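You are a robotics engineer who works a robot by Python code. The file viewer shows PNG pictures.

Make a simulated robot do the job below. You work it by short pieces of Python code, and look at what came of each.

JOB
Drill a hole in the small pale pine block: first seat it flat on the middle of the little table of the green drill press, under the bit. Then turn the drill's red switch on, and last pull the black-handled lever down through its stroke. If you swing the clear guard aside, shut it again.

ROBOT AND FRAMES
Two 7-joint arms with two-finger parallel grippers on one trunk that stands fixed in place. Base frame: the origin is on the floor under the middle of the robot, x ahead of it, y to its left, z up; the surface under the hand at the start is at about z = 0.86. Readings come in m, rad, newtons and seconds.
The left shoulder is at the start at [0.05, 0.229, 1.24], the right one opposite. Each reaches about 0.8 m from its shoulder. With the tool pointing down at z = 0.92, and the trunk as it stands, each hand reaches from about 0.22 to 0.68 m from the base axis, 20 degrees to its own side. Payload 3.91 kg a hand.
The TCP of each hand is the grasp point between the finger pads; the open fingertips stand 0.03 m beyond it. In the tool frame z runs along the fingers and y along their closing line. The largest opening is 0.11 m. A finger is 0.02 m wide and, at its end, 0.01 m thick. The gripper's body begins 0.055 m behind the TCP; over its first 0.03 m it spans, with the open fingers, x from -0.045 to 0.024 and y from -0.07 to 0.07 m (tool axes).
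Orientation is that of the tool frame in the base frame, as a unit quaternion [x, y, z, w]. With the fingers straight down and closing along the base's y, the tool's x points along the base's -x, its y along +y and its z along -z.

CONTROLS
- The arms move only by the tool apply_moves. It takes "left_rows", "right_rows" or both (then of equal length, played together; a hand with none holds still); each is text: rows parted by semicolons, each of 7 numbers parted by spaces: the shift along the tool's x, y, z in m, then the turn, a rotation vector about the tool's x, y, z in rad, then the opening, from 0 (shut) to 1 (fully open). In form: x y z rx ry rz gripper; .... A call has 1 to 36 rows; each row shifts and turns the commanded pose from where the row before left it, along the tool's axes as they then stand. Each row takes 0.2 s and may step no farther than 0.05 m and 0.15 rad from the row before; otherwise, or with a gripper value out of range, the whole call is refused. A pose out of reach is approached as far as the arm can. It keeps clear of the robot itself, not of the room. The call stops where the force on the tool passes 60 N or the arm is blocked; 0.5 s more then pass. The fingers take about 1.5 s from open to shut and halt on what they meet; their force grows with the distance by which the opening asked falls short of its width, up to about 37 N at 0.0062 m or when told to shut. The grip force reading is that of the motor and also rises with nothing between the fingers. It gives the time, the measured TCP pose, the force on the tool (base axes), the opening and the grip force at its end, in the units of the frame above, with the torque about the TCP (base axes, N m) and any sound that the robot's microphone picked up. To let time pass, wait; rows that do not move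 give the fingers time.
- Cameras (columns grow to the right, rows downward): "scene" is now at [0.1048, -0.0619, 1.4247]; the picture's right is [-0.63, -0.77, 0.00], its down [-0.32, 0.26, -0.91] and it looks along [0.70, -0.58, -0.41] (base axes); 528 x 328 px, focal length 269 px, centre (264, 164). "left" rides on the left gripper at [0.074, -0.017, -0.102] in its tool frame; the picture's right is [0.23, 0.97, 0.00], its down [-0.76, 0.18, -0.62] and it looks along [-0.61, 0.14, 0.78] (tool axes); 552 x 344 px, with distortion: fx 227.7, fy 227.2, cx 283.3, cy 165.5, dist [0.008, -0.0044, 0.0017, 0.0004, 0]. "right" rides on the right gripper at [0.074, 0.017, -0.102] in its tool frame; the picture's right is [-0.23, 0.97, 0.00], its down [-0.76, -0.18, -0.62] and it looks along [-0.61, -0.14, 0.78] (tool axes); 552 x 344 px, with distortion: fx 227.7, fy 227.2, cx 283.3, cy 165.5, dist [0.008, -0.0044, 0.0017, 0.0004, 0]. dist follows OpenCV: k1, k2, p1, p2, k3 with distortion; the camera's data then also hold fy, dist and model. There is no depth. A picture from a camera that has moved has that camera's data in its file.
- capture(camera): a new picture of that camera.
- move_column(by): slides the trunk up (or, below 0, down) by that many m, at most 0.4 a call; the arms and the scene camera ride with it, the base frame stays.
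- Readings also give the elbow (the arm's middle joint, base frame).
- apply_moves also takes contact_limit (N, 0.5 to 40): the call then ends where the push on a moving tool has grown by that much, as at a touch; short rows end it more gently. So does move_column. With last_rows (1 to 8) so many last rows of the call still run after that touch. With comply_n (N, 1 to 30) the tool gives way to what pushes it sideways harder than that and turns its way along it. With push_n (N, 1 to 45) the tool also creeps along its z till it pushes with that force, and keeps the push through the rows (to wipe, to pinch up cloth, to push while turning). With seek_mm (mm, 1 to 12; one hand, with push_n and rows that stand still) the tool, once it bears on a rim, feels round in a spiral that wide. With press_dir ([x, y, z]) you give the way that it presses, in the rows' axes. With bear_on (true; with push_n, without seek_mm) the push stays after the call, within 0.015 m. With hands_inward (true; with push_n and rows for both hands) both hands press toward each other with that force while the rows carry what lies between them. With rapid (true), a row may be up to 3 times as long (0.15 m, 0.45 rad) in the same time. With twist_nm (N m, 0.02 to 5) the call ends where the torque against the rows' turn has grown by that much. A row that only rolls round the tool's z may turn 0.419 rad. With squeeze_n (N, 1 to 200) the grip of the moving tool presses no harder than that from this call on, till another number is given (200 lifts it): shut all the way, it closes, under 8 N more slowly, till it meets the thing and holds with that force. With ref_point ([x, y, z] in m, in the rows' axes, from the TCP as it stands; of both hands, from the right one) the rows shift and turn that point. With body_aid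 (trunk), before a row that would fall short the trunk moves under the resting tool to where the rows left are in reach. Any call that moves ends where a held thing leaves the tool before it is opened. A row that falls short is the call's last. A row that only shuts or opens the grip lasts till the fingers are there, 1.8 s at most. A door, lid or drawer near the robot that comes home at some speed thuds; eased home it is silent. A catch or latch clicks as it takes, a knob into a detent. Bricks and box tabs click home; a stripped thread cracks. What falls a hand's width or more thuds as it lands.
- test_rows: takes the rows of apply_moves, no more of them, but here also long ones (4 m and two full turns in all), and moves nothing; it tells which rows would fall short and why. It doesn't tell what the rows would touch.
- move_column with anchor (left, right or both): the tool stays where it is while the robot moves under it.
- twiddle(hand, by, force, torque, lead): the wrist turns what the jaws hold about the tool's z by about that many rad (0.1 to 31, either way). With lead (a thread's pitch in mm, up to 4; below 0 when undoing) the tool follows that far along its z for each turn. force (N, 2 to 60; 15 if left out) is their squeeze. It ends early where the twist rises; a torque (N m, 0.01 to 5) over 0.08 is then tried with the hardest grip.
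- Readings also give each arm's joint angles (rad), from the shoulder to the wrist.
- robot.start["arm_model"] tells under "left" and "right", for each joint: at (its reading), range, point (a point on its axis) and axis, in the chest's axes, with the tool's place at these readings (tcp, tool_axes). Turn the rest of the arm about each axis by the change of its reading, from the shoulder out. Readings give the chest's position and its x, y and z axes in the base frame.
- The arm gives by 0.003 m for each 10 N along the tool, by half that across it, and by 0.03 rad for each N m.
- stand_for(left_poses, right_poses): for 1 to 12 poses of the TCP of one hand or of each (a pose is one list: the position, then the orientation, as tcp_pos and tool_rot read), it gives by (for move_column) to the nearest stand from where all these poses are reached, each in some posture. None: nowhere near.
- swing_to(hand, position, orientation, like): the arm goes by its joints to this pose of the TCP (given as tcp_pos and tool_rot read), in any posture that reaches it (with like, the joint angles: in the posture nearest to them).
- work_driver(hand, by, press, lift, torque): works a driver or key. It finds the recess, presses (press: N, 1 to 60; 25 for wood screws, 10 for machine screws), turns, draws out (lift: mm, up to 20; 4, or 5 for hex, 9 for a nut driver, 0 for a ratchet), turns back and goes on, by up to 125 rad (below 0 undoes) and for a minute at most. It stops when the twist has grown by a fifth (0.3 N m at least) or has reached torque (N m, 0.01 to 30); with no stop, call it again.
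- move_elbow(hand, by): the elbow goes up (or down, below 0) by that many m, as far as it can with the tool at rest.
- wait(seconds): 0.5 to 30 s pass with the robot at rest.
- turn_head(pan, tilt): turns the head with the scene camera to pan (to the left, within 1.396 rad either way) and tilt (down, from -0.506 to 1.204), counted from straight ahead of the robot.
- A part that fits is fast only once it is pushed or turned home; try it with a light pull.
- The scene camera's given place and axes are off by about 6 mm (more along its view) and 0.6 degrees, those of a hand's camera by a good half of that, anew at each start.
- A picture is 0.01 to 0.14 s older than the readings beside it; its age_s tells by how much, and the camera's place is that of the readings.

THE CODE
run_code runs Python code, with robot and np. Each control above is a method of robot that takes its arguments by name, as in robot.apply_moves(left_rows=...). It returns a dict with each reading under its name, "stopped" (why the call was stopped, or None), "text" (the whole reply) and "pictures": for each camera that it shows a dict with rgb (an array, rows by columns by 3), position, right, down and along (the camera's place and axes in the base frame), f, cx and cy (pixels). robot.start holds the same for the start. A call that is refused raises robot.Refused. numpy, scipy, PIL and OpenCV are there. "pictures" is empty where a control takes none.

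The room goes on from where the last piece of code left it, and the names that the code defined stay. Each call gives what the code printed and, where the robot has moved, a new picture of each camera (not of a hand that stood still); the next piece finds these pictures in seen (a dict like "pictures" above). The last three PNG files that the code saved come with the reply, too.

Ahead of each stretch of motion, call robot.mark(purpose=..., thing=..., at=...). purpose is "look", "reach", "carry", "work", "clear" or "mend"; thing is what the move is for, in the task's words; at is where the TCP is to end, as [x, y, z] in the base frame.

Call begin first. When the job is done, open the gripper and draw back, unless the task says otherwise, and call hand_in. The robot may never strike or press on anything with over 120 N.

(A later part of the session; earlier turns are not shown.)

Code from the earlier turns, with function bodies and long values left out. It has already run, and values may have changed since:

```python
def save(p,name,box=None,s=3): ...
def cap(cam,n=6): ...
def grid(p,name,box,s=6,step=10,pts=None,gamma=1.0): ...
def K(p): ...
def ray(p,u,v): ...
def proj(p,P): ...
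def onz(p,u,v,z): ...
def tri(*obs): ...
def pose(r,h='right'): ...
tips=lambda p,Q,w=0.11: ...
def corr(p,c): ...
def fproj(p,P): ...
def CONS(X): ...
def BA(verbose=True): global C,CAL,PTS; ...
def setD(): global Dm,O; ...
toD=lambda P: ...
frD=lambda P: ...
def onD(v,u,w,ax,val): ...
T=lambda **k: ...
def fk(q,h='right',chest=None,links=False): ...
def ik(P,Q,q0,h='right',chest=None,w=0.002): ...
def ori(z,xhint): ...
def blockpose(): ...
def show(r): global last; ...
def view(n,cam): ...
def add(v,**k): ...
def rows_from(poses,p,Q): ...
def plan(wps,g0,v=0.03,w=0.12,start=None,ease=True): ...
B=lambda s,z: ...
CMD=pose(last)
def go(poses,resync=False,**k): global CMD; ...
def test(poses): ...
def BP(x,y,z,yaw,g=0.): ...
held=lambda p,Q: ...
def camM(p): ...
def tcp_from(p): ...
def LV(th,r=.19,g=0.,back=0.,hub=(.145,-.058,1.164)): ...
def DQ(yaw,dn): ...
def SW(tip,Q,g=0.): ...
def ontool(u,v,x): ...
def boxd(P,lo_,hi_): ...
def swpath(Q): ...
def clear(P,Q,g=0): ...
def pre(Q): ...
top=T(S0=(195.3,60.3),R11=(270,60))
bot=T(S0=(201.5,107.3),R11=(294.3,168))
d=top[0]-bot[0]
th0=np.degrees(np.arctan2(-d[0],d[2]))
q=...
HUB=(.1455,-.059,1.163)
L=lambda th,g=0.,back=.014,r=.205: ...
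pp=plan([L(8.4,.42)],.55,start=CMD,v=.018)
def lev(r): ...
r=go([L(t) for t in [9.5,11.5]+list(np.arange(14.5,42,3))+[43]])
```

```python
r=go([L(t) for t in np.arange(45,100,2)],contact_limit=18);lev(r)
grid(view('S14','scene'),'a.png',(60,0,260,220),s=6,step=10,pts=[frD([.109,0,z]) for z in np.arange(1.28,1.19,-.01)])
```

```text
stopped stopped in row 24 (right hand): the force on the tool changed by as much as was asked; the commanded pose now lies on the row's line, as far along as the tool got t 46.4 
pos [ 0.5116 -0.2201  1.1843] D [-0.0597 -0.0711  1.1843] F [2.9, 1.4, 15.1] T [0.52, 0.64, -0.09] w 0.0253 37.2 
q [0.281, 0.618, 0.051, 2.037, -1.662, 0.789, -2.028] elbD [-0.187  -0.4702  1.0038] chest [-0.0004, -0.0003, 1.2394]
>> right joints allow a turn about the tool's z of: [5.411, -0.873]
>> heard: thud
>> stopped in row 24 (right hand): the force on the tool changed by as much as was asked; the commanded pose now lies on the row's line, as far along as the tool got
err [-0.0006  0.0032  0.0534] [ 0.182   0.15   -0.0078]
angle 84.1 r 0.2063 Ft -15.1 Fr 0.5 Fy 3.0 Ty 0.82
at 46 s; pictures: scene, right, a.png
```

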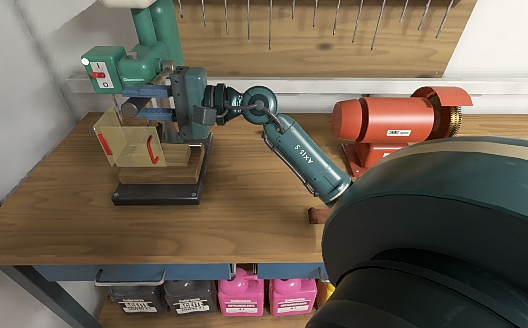

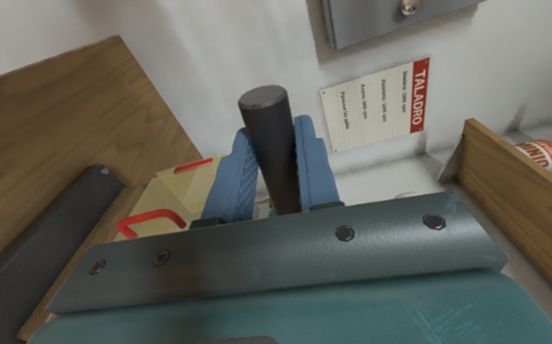

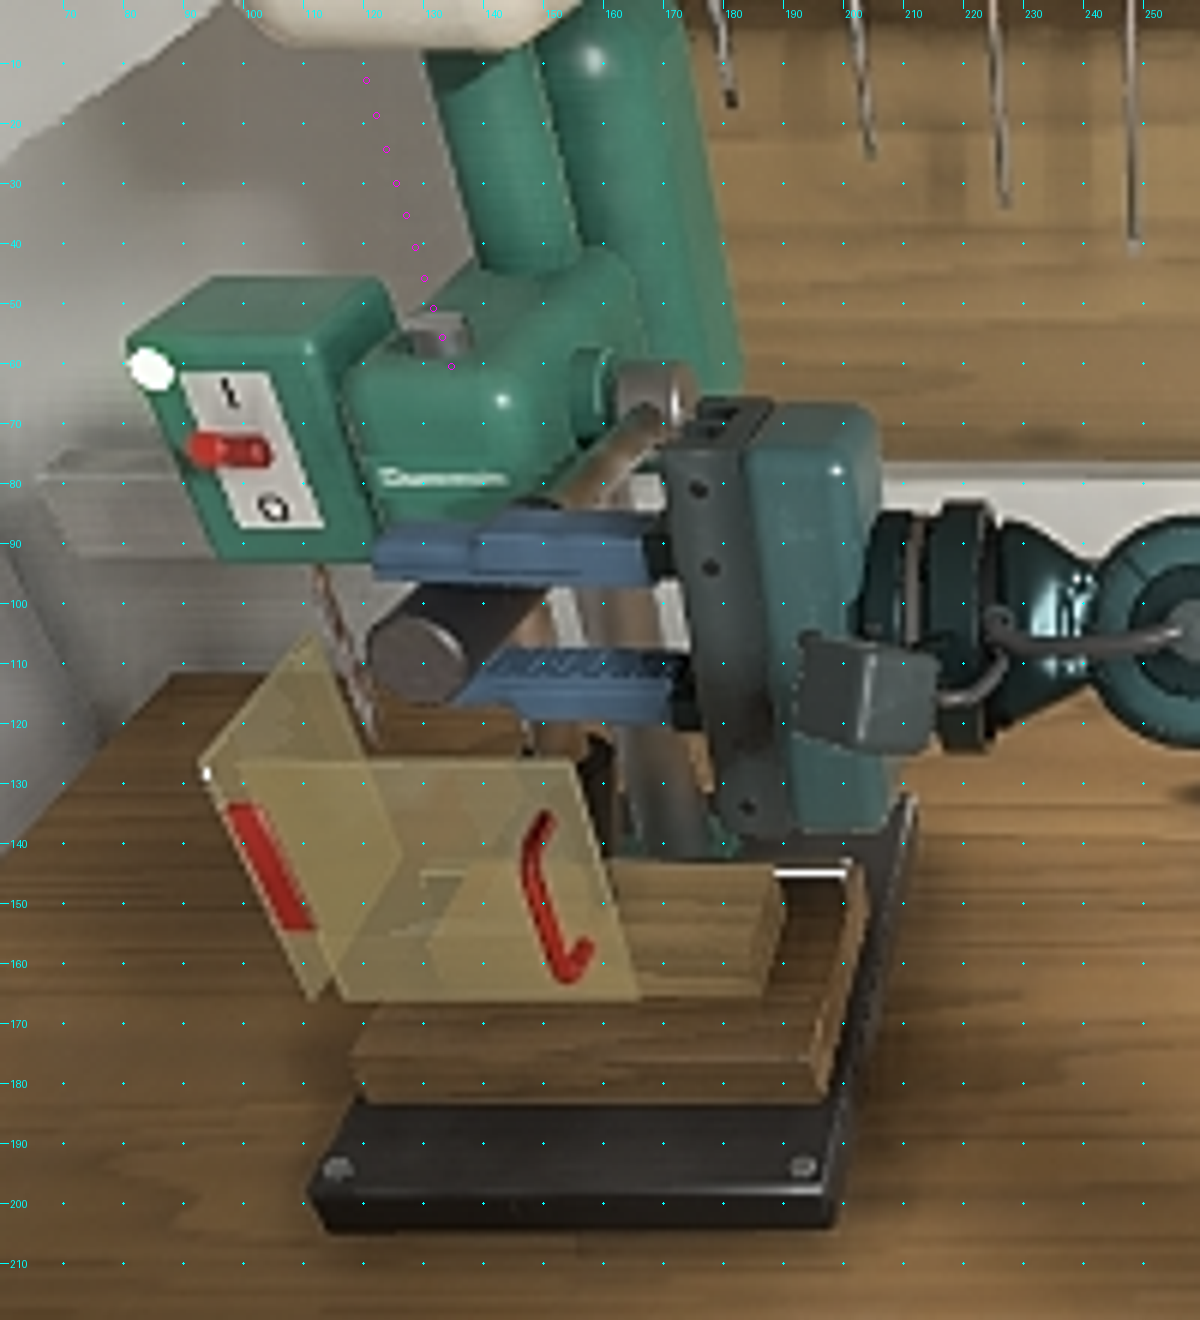

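```python
r=robot.wait(seconds=0.5);show(r);lev(r)
p=toD(r['right_tcp_pos'])-HUB;th=np.degrees(np.arctan2(-p[0],p[2]))
if abs(th-84.1)<0.7:
    CMD=L(th)[:2]
    robot.mark(purpose='work',thing='black-handled lever',at=L(8.4)[0].tolist())
    r=go([L(t) for t in [82.5,80,77]+list(np.arange(73.5,16,-3.5))+[14.5,12,10.3,9.3]]);lev(r)
    grid(view('S15','scene'),'a.png',(60,0,230,190),s=7,step=10)
```

```text
stopped None t 46.9 
pos [ 0.5116 -0.2201  1.1844] D [-0.0597 -0.0711  1.1844] F [2.7, 1.9, 15.0] T [0.49, 0.66, -0.14] w 0.0253 36.8 
q [0.281, 0.618, 0.051, 2.037, -1.662, 0.789, -2.028] elbD [-0.187  -0.4702  1.0038] chest [-0.0004, -0.0004, 1.2395]
>> left_mean force: [0.01, 0.24, 0.04]
>> right_mean force: [2.4, 2.0, 15.18]
angle 84.0 r 0.2063 Ft -15.0 Fr 1.0 Fy 3.3 Ty 0.81
stopped None t 52.1 
pos [ 0.6262 -0.3338  1.3626] D [ 0.1018 -0.07    1.3626] F [5.7, 3.1, 1.8] T [0.02, 0.24, 0.04] w 0.0246 37.0 
q [1.129, 0.67, -0.089, 1.262, -1.508, 1.169, -0.86] elbD [-0.0806 -0.3778  1.1553] chest [0.0015, 0.0, 1.2421]
>> right joints allow a turn about the tool's z of: [3.84, -2.094]
err [-0.0054  0.0096 -0.0027] [-0.031  -0.0365 -0.0034]
angle 12.4 r 0.2043 Ft -2.2 Fr 1.4 Fy 6.2 Ty 0.18
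at 52 s; pictures: scene, right, a.png
```

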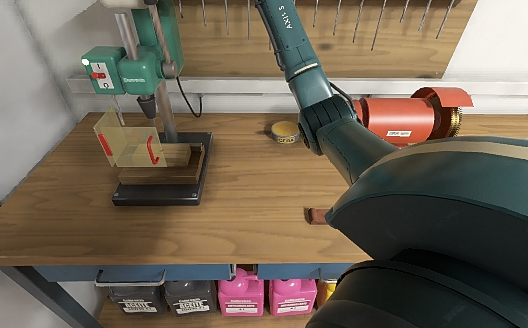

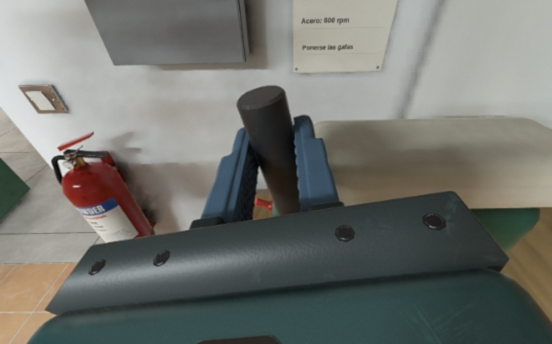

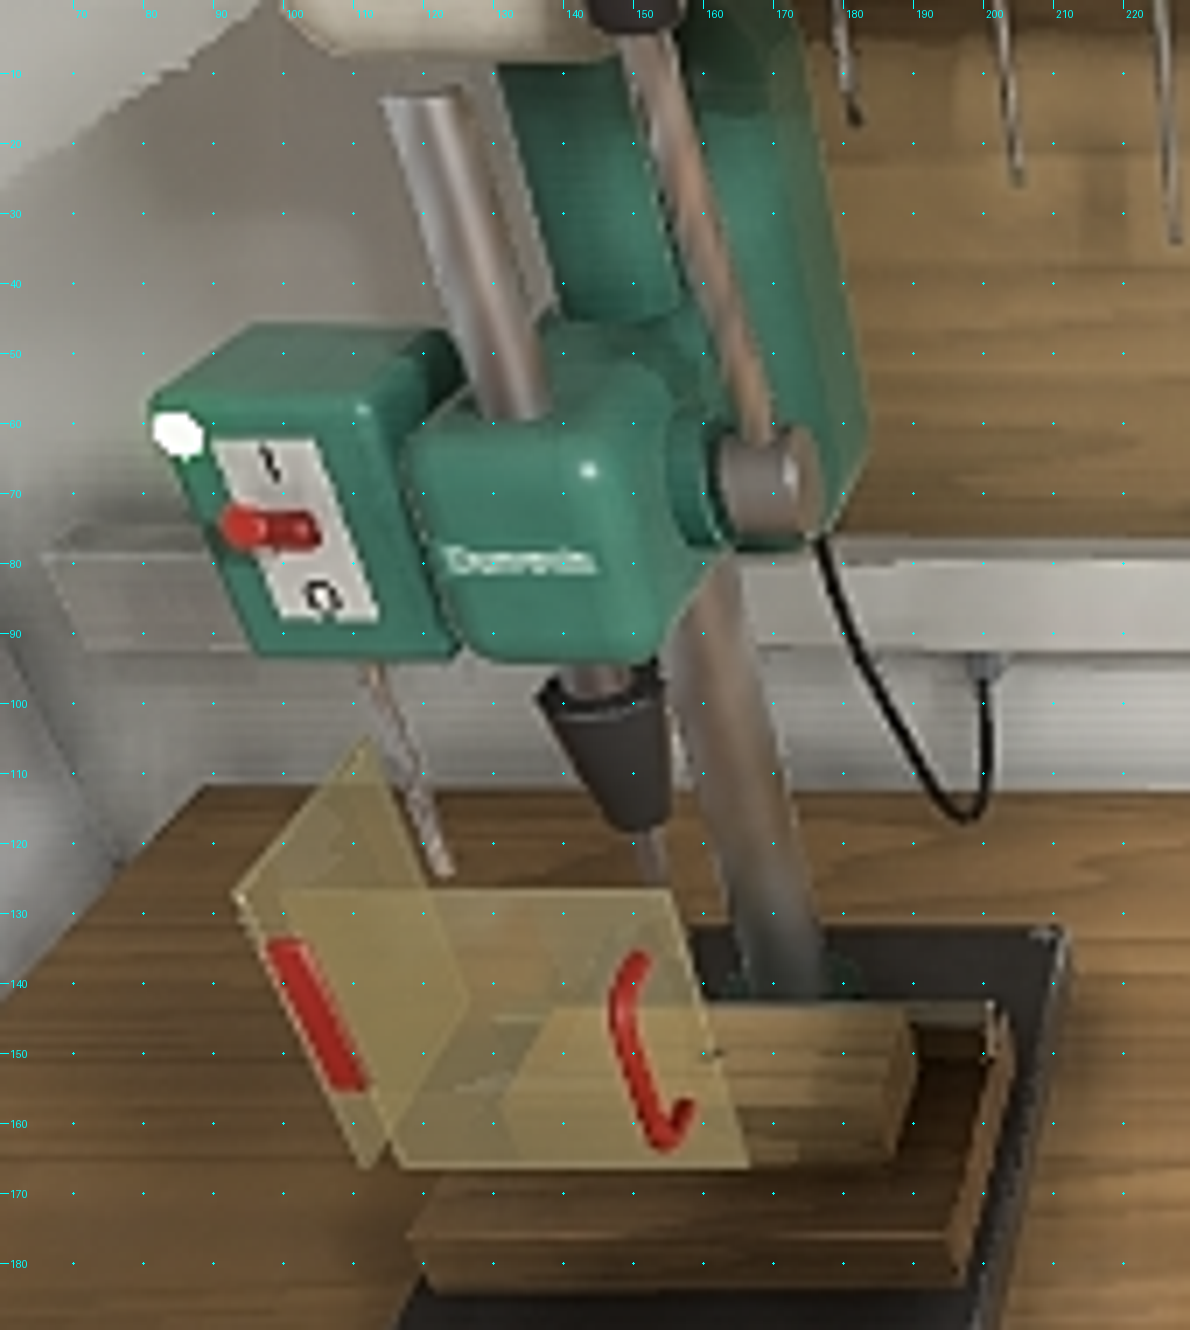

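```python
CMD=L(12.4)[:2]
r=go([L(10.6),L(9.3),L(8.7)]);lev(r)
Pend=frD([.07,-.21,1.31]);Qend=DQ(80,20)
robot.mark(purpose='clear',thing='black-handled lever',at=Pend.tolist())
pp=[L(8.7,.45)]+plan([L(8.7,.6,.07),(Pend,Qend,1.)],.45,start=CMD,v=.024,w=.08)
test(pp)
r=go(pp)
c=view('R16','right');u,v=proj(c,frD([.109,0,.951])).astype(int)
grid(c,'a.png',(u-70,v-80,u+70,v+50),s=7,step=20)
grid(view('S16','scene'),'b.png',(60,0,230,210),s=6,step=20)
```

```text
stopped None t 53.1 
pos [ 0.6362 -0.3443  1.366 ] D [ 0.1163 -0.0704  1.366 ] F [6.3, 2.7, 0.5] T [-0.11, 0.21, 0.01] w 0.0246 37.3 
q [1.175, 0.663, -0.099, 1.18, -1.499, 1.187, -0.845] elbD [-0.0783 -0.3718  1.1646] chest [0.0015, 0.0001, 1.2421]
>> right joints allow a turn about the tool's z of: [3.84, -2.094]
err [0.0031 0.0006 0.0004] [ 0.0076  0.0044 -0.0013]
angle 8.2 r 0.2051 Ft -2.6 Fr 0.1 Fy 6.4 Ty 0.07
every row is in reach
stopped None t 57.0 
pos [ 0.503  -0.4107  1.3104] D [ 0.0694 -0.2116  1.3104] F [0.2, -0.7, -0.2] T [0.01, -0.01, -0.02] w 0.1101 0.0 
q [0.716, 1.082, 0.136, 1.679, -1.477, 1.318, -0.342] elbD [-0.1085 -0.5197  1.1468] chest [0.0016, -0.0001, 1.2417]
>> right joints allow a turn about the tool's z of: [3.316, -2.618]
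err [-0.0016 -0.0007  0.0004] [ 0.0148 -0.0054 -0.0071]
at 57 s; pictures: scene, right, a.png, b.png
```

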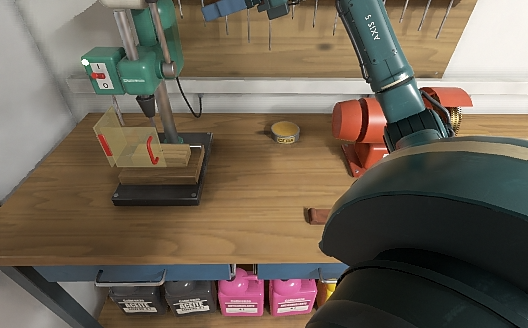

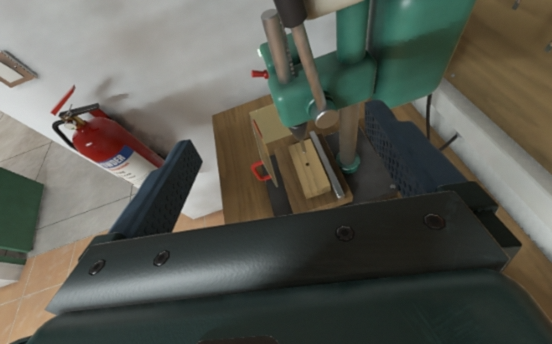

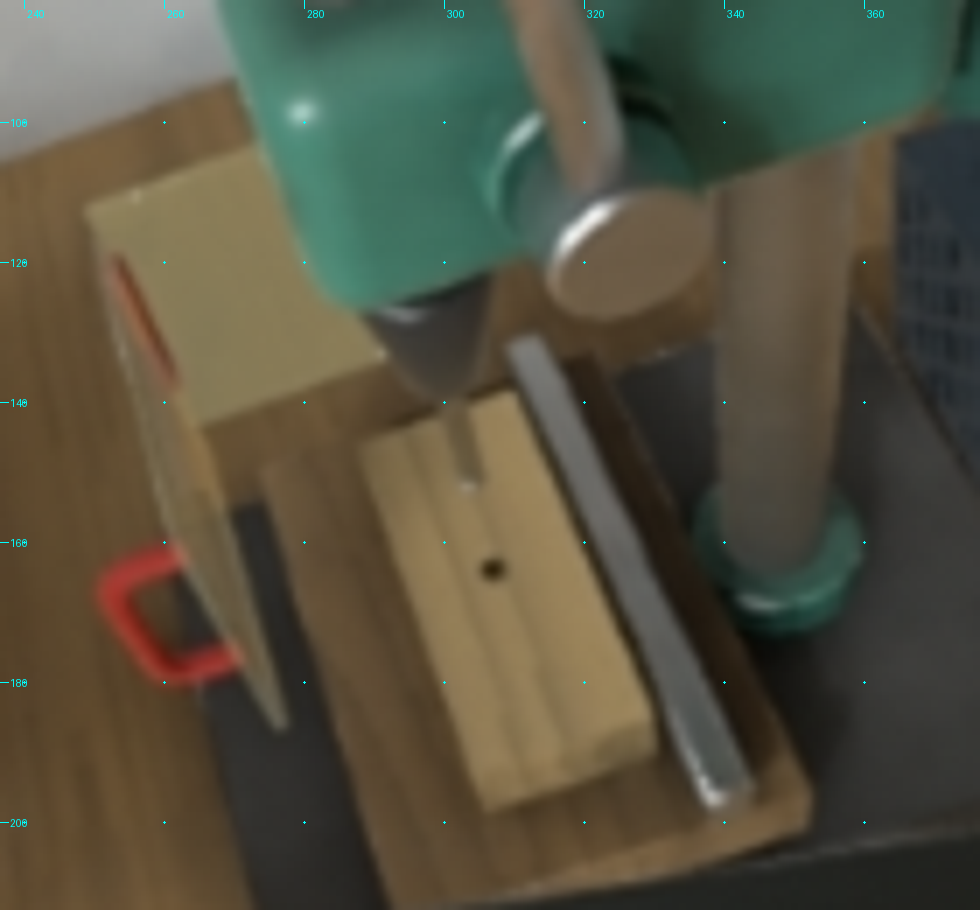

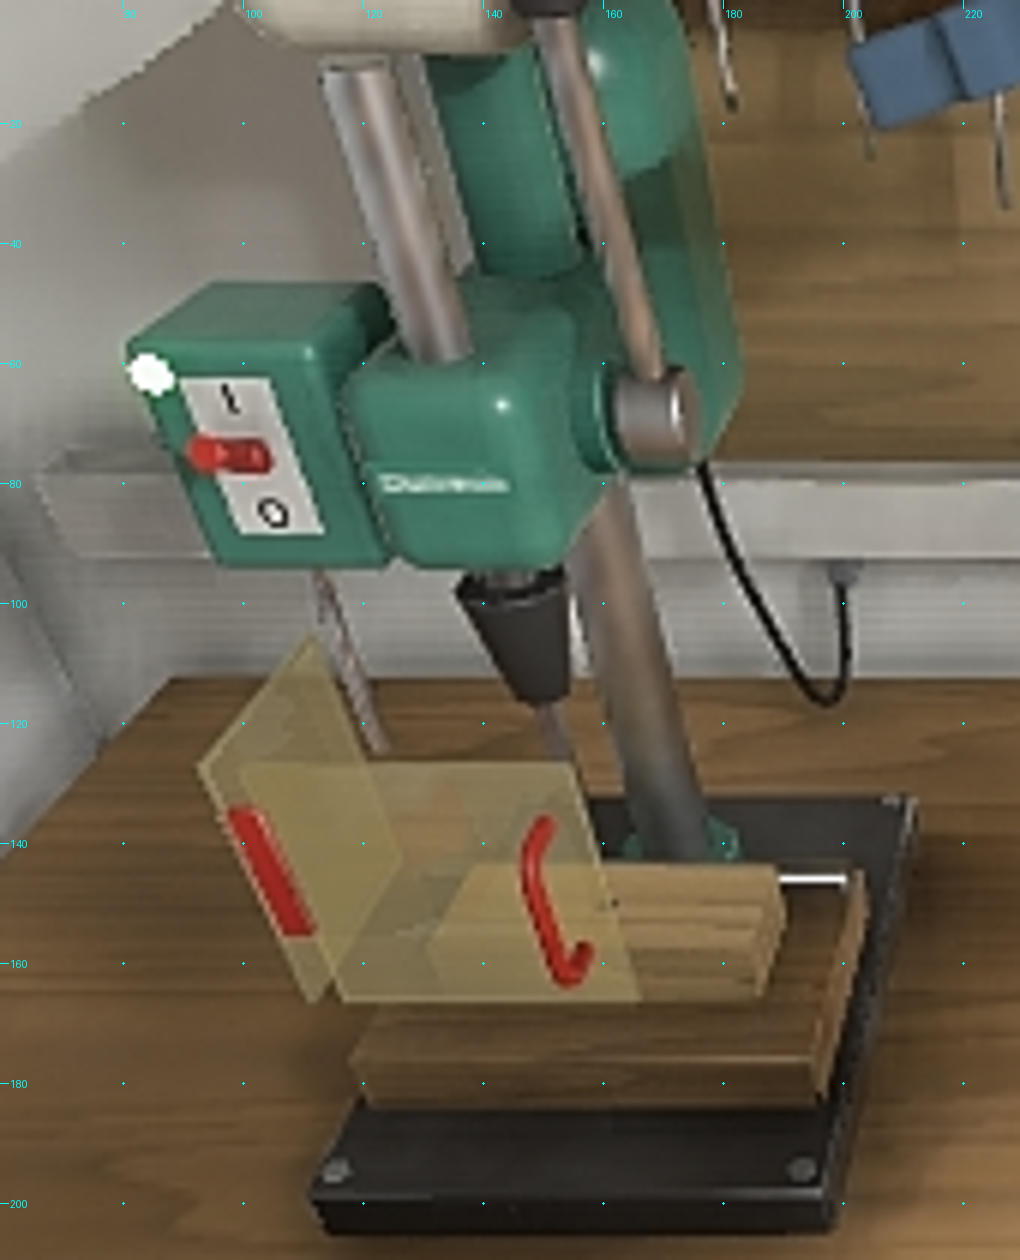

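Request:
hand_in()

```text
Handed in.
```

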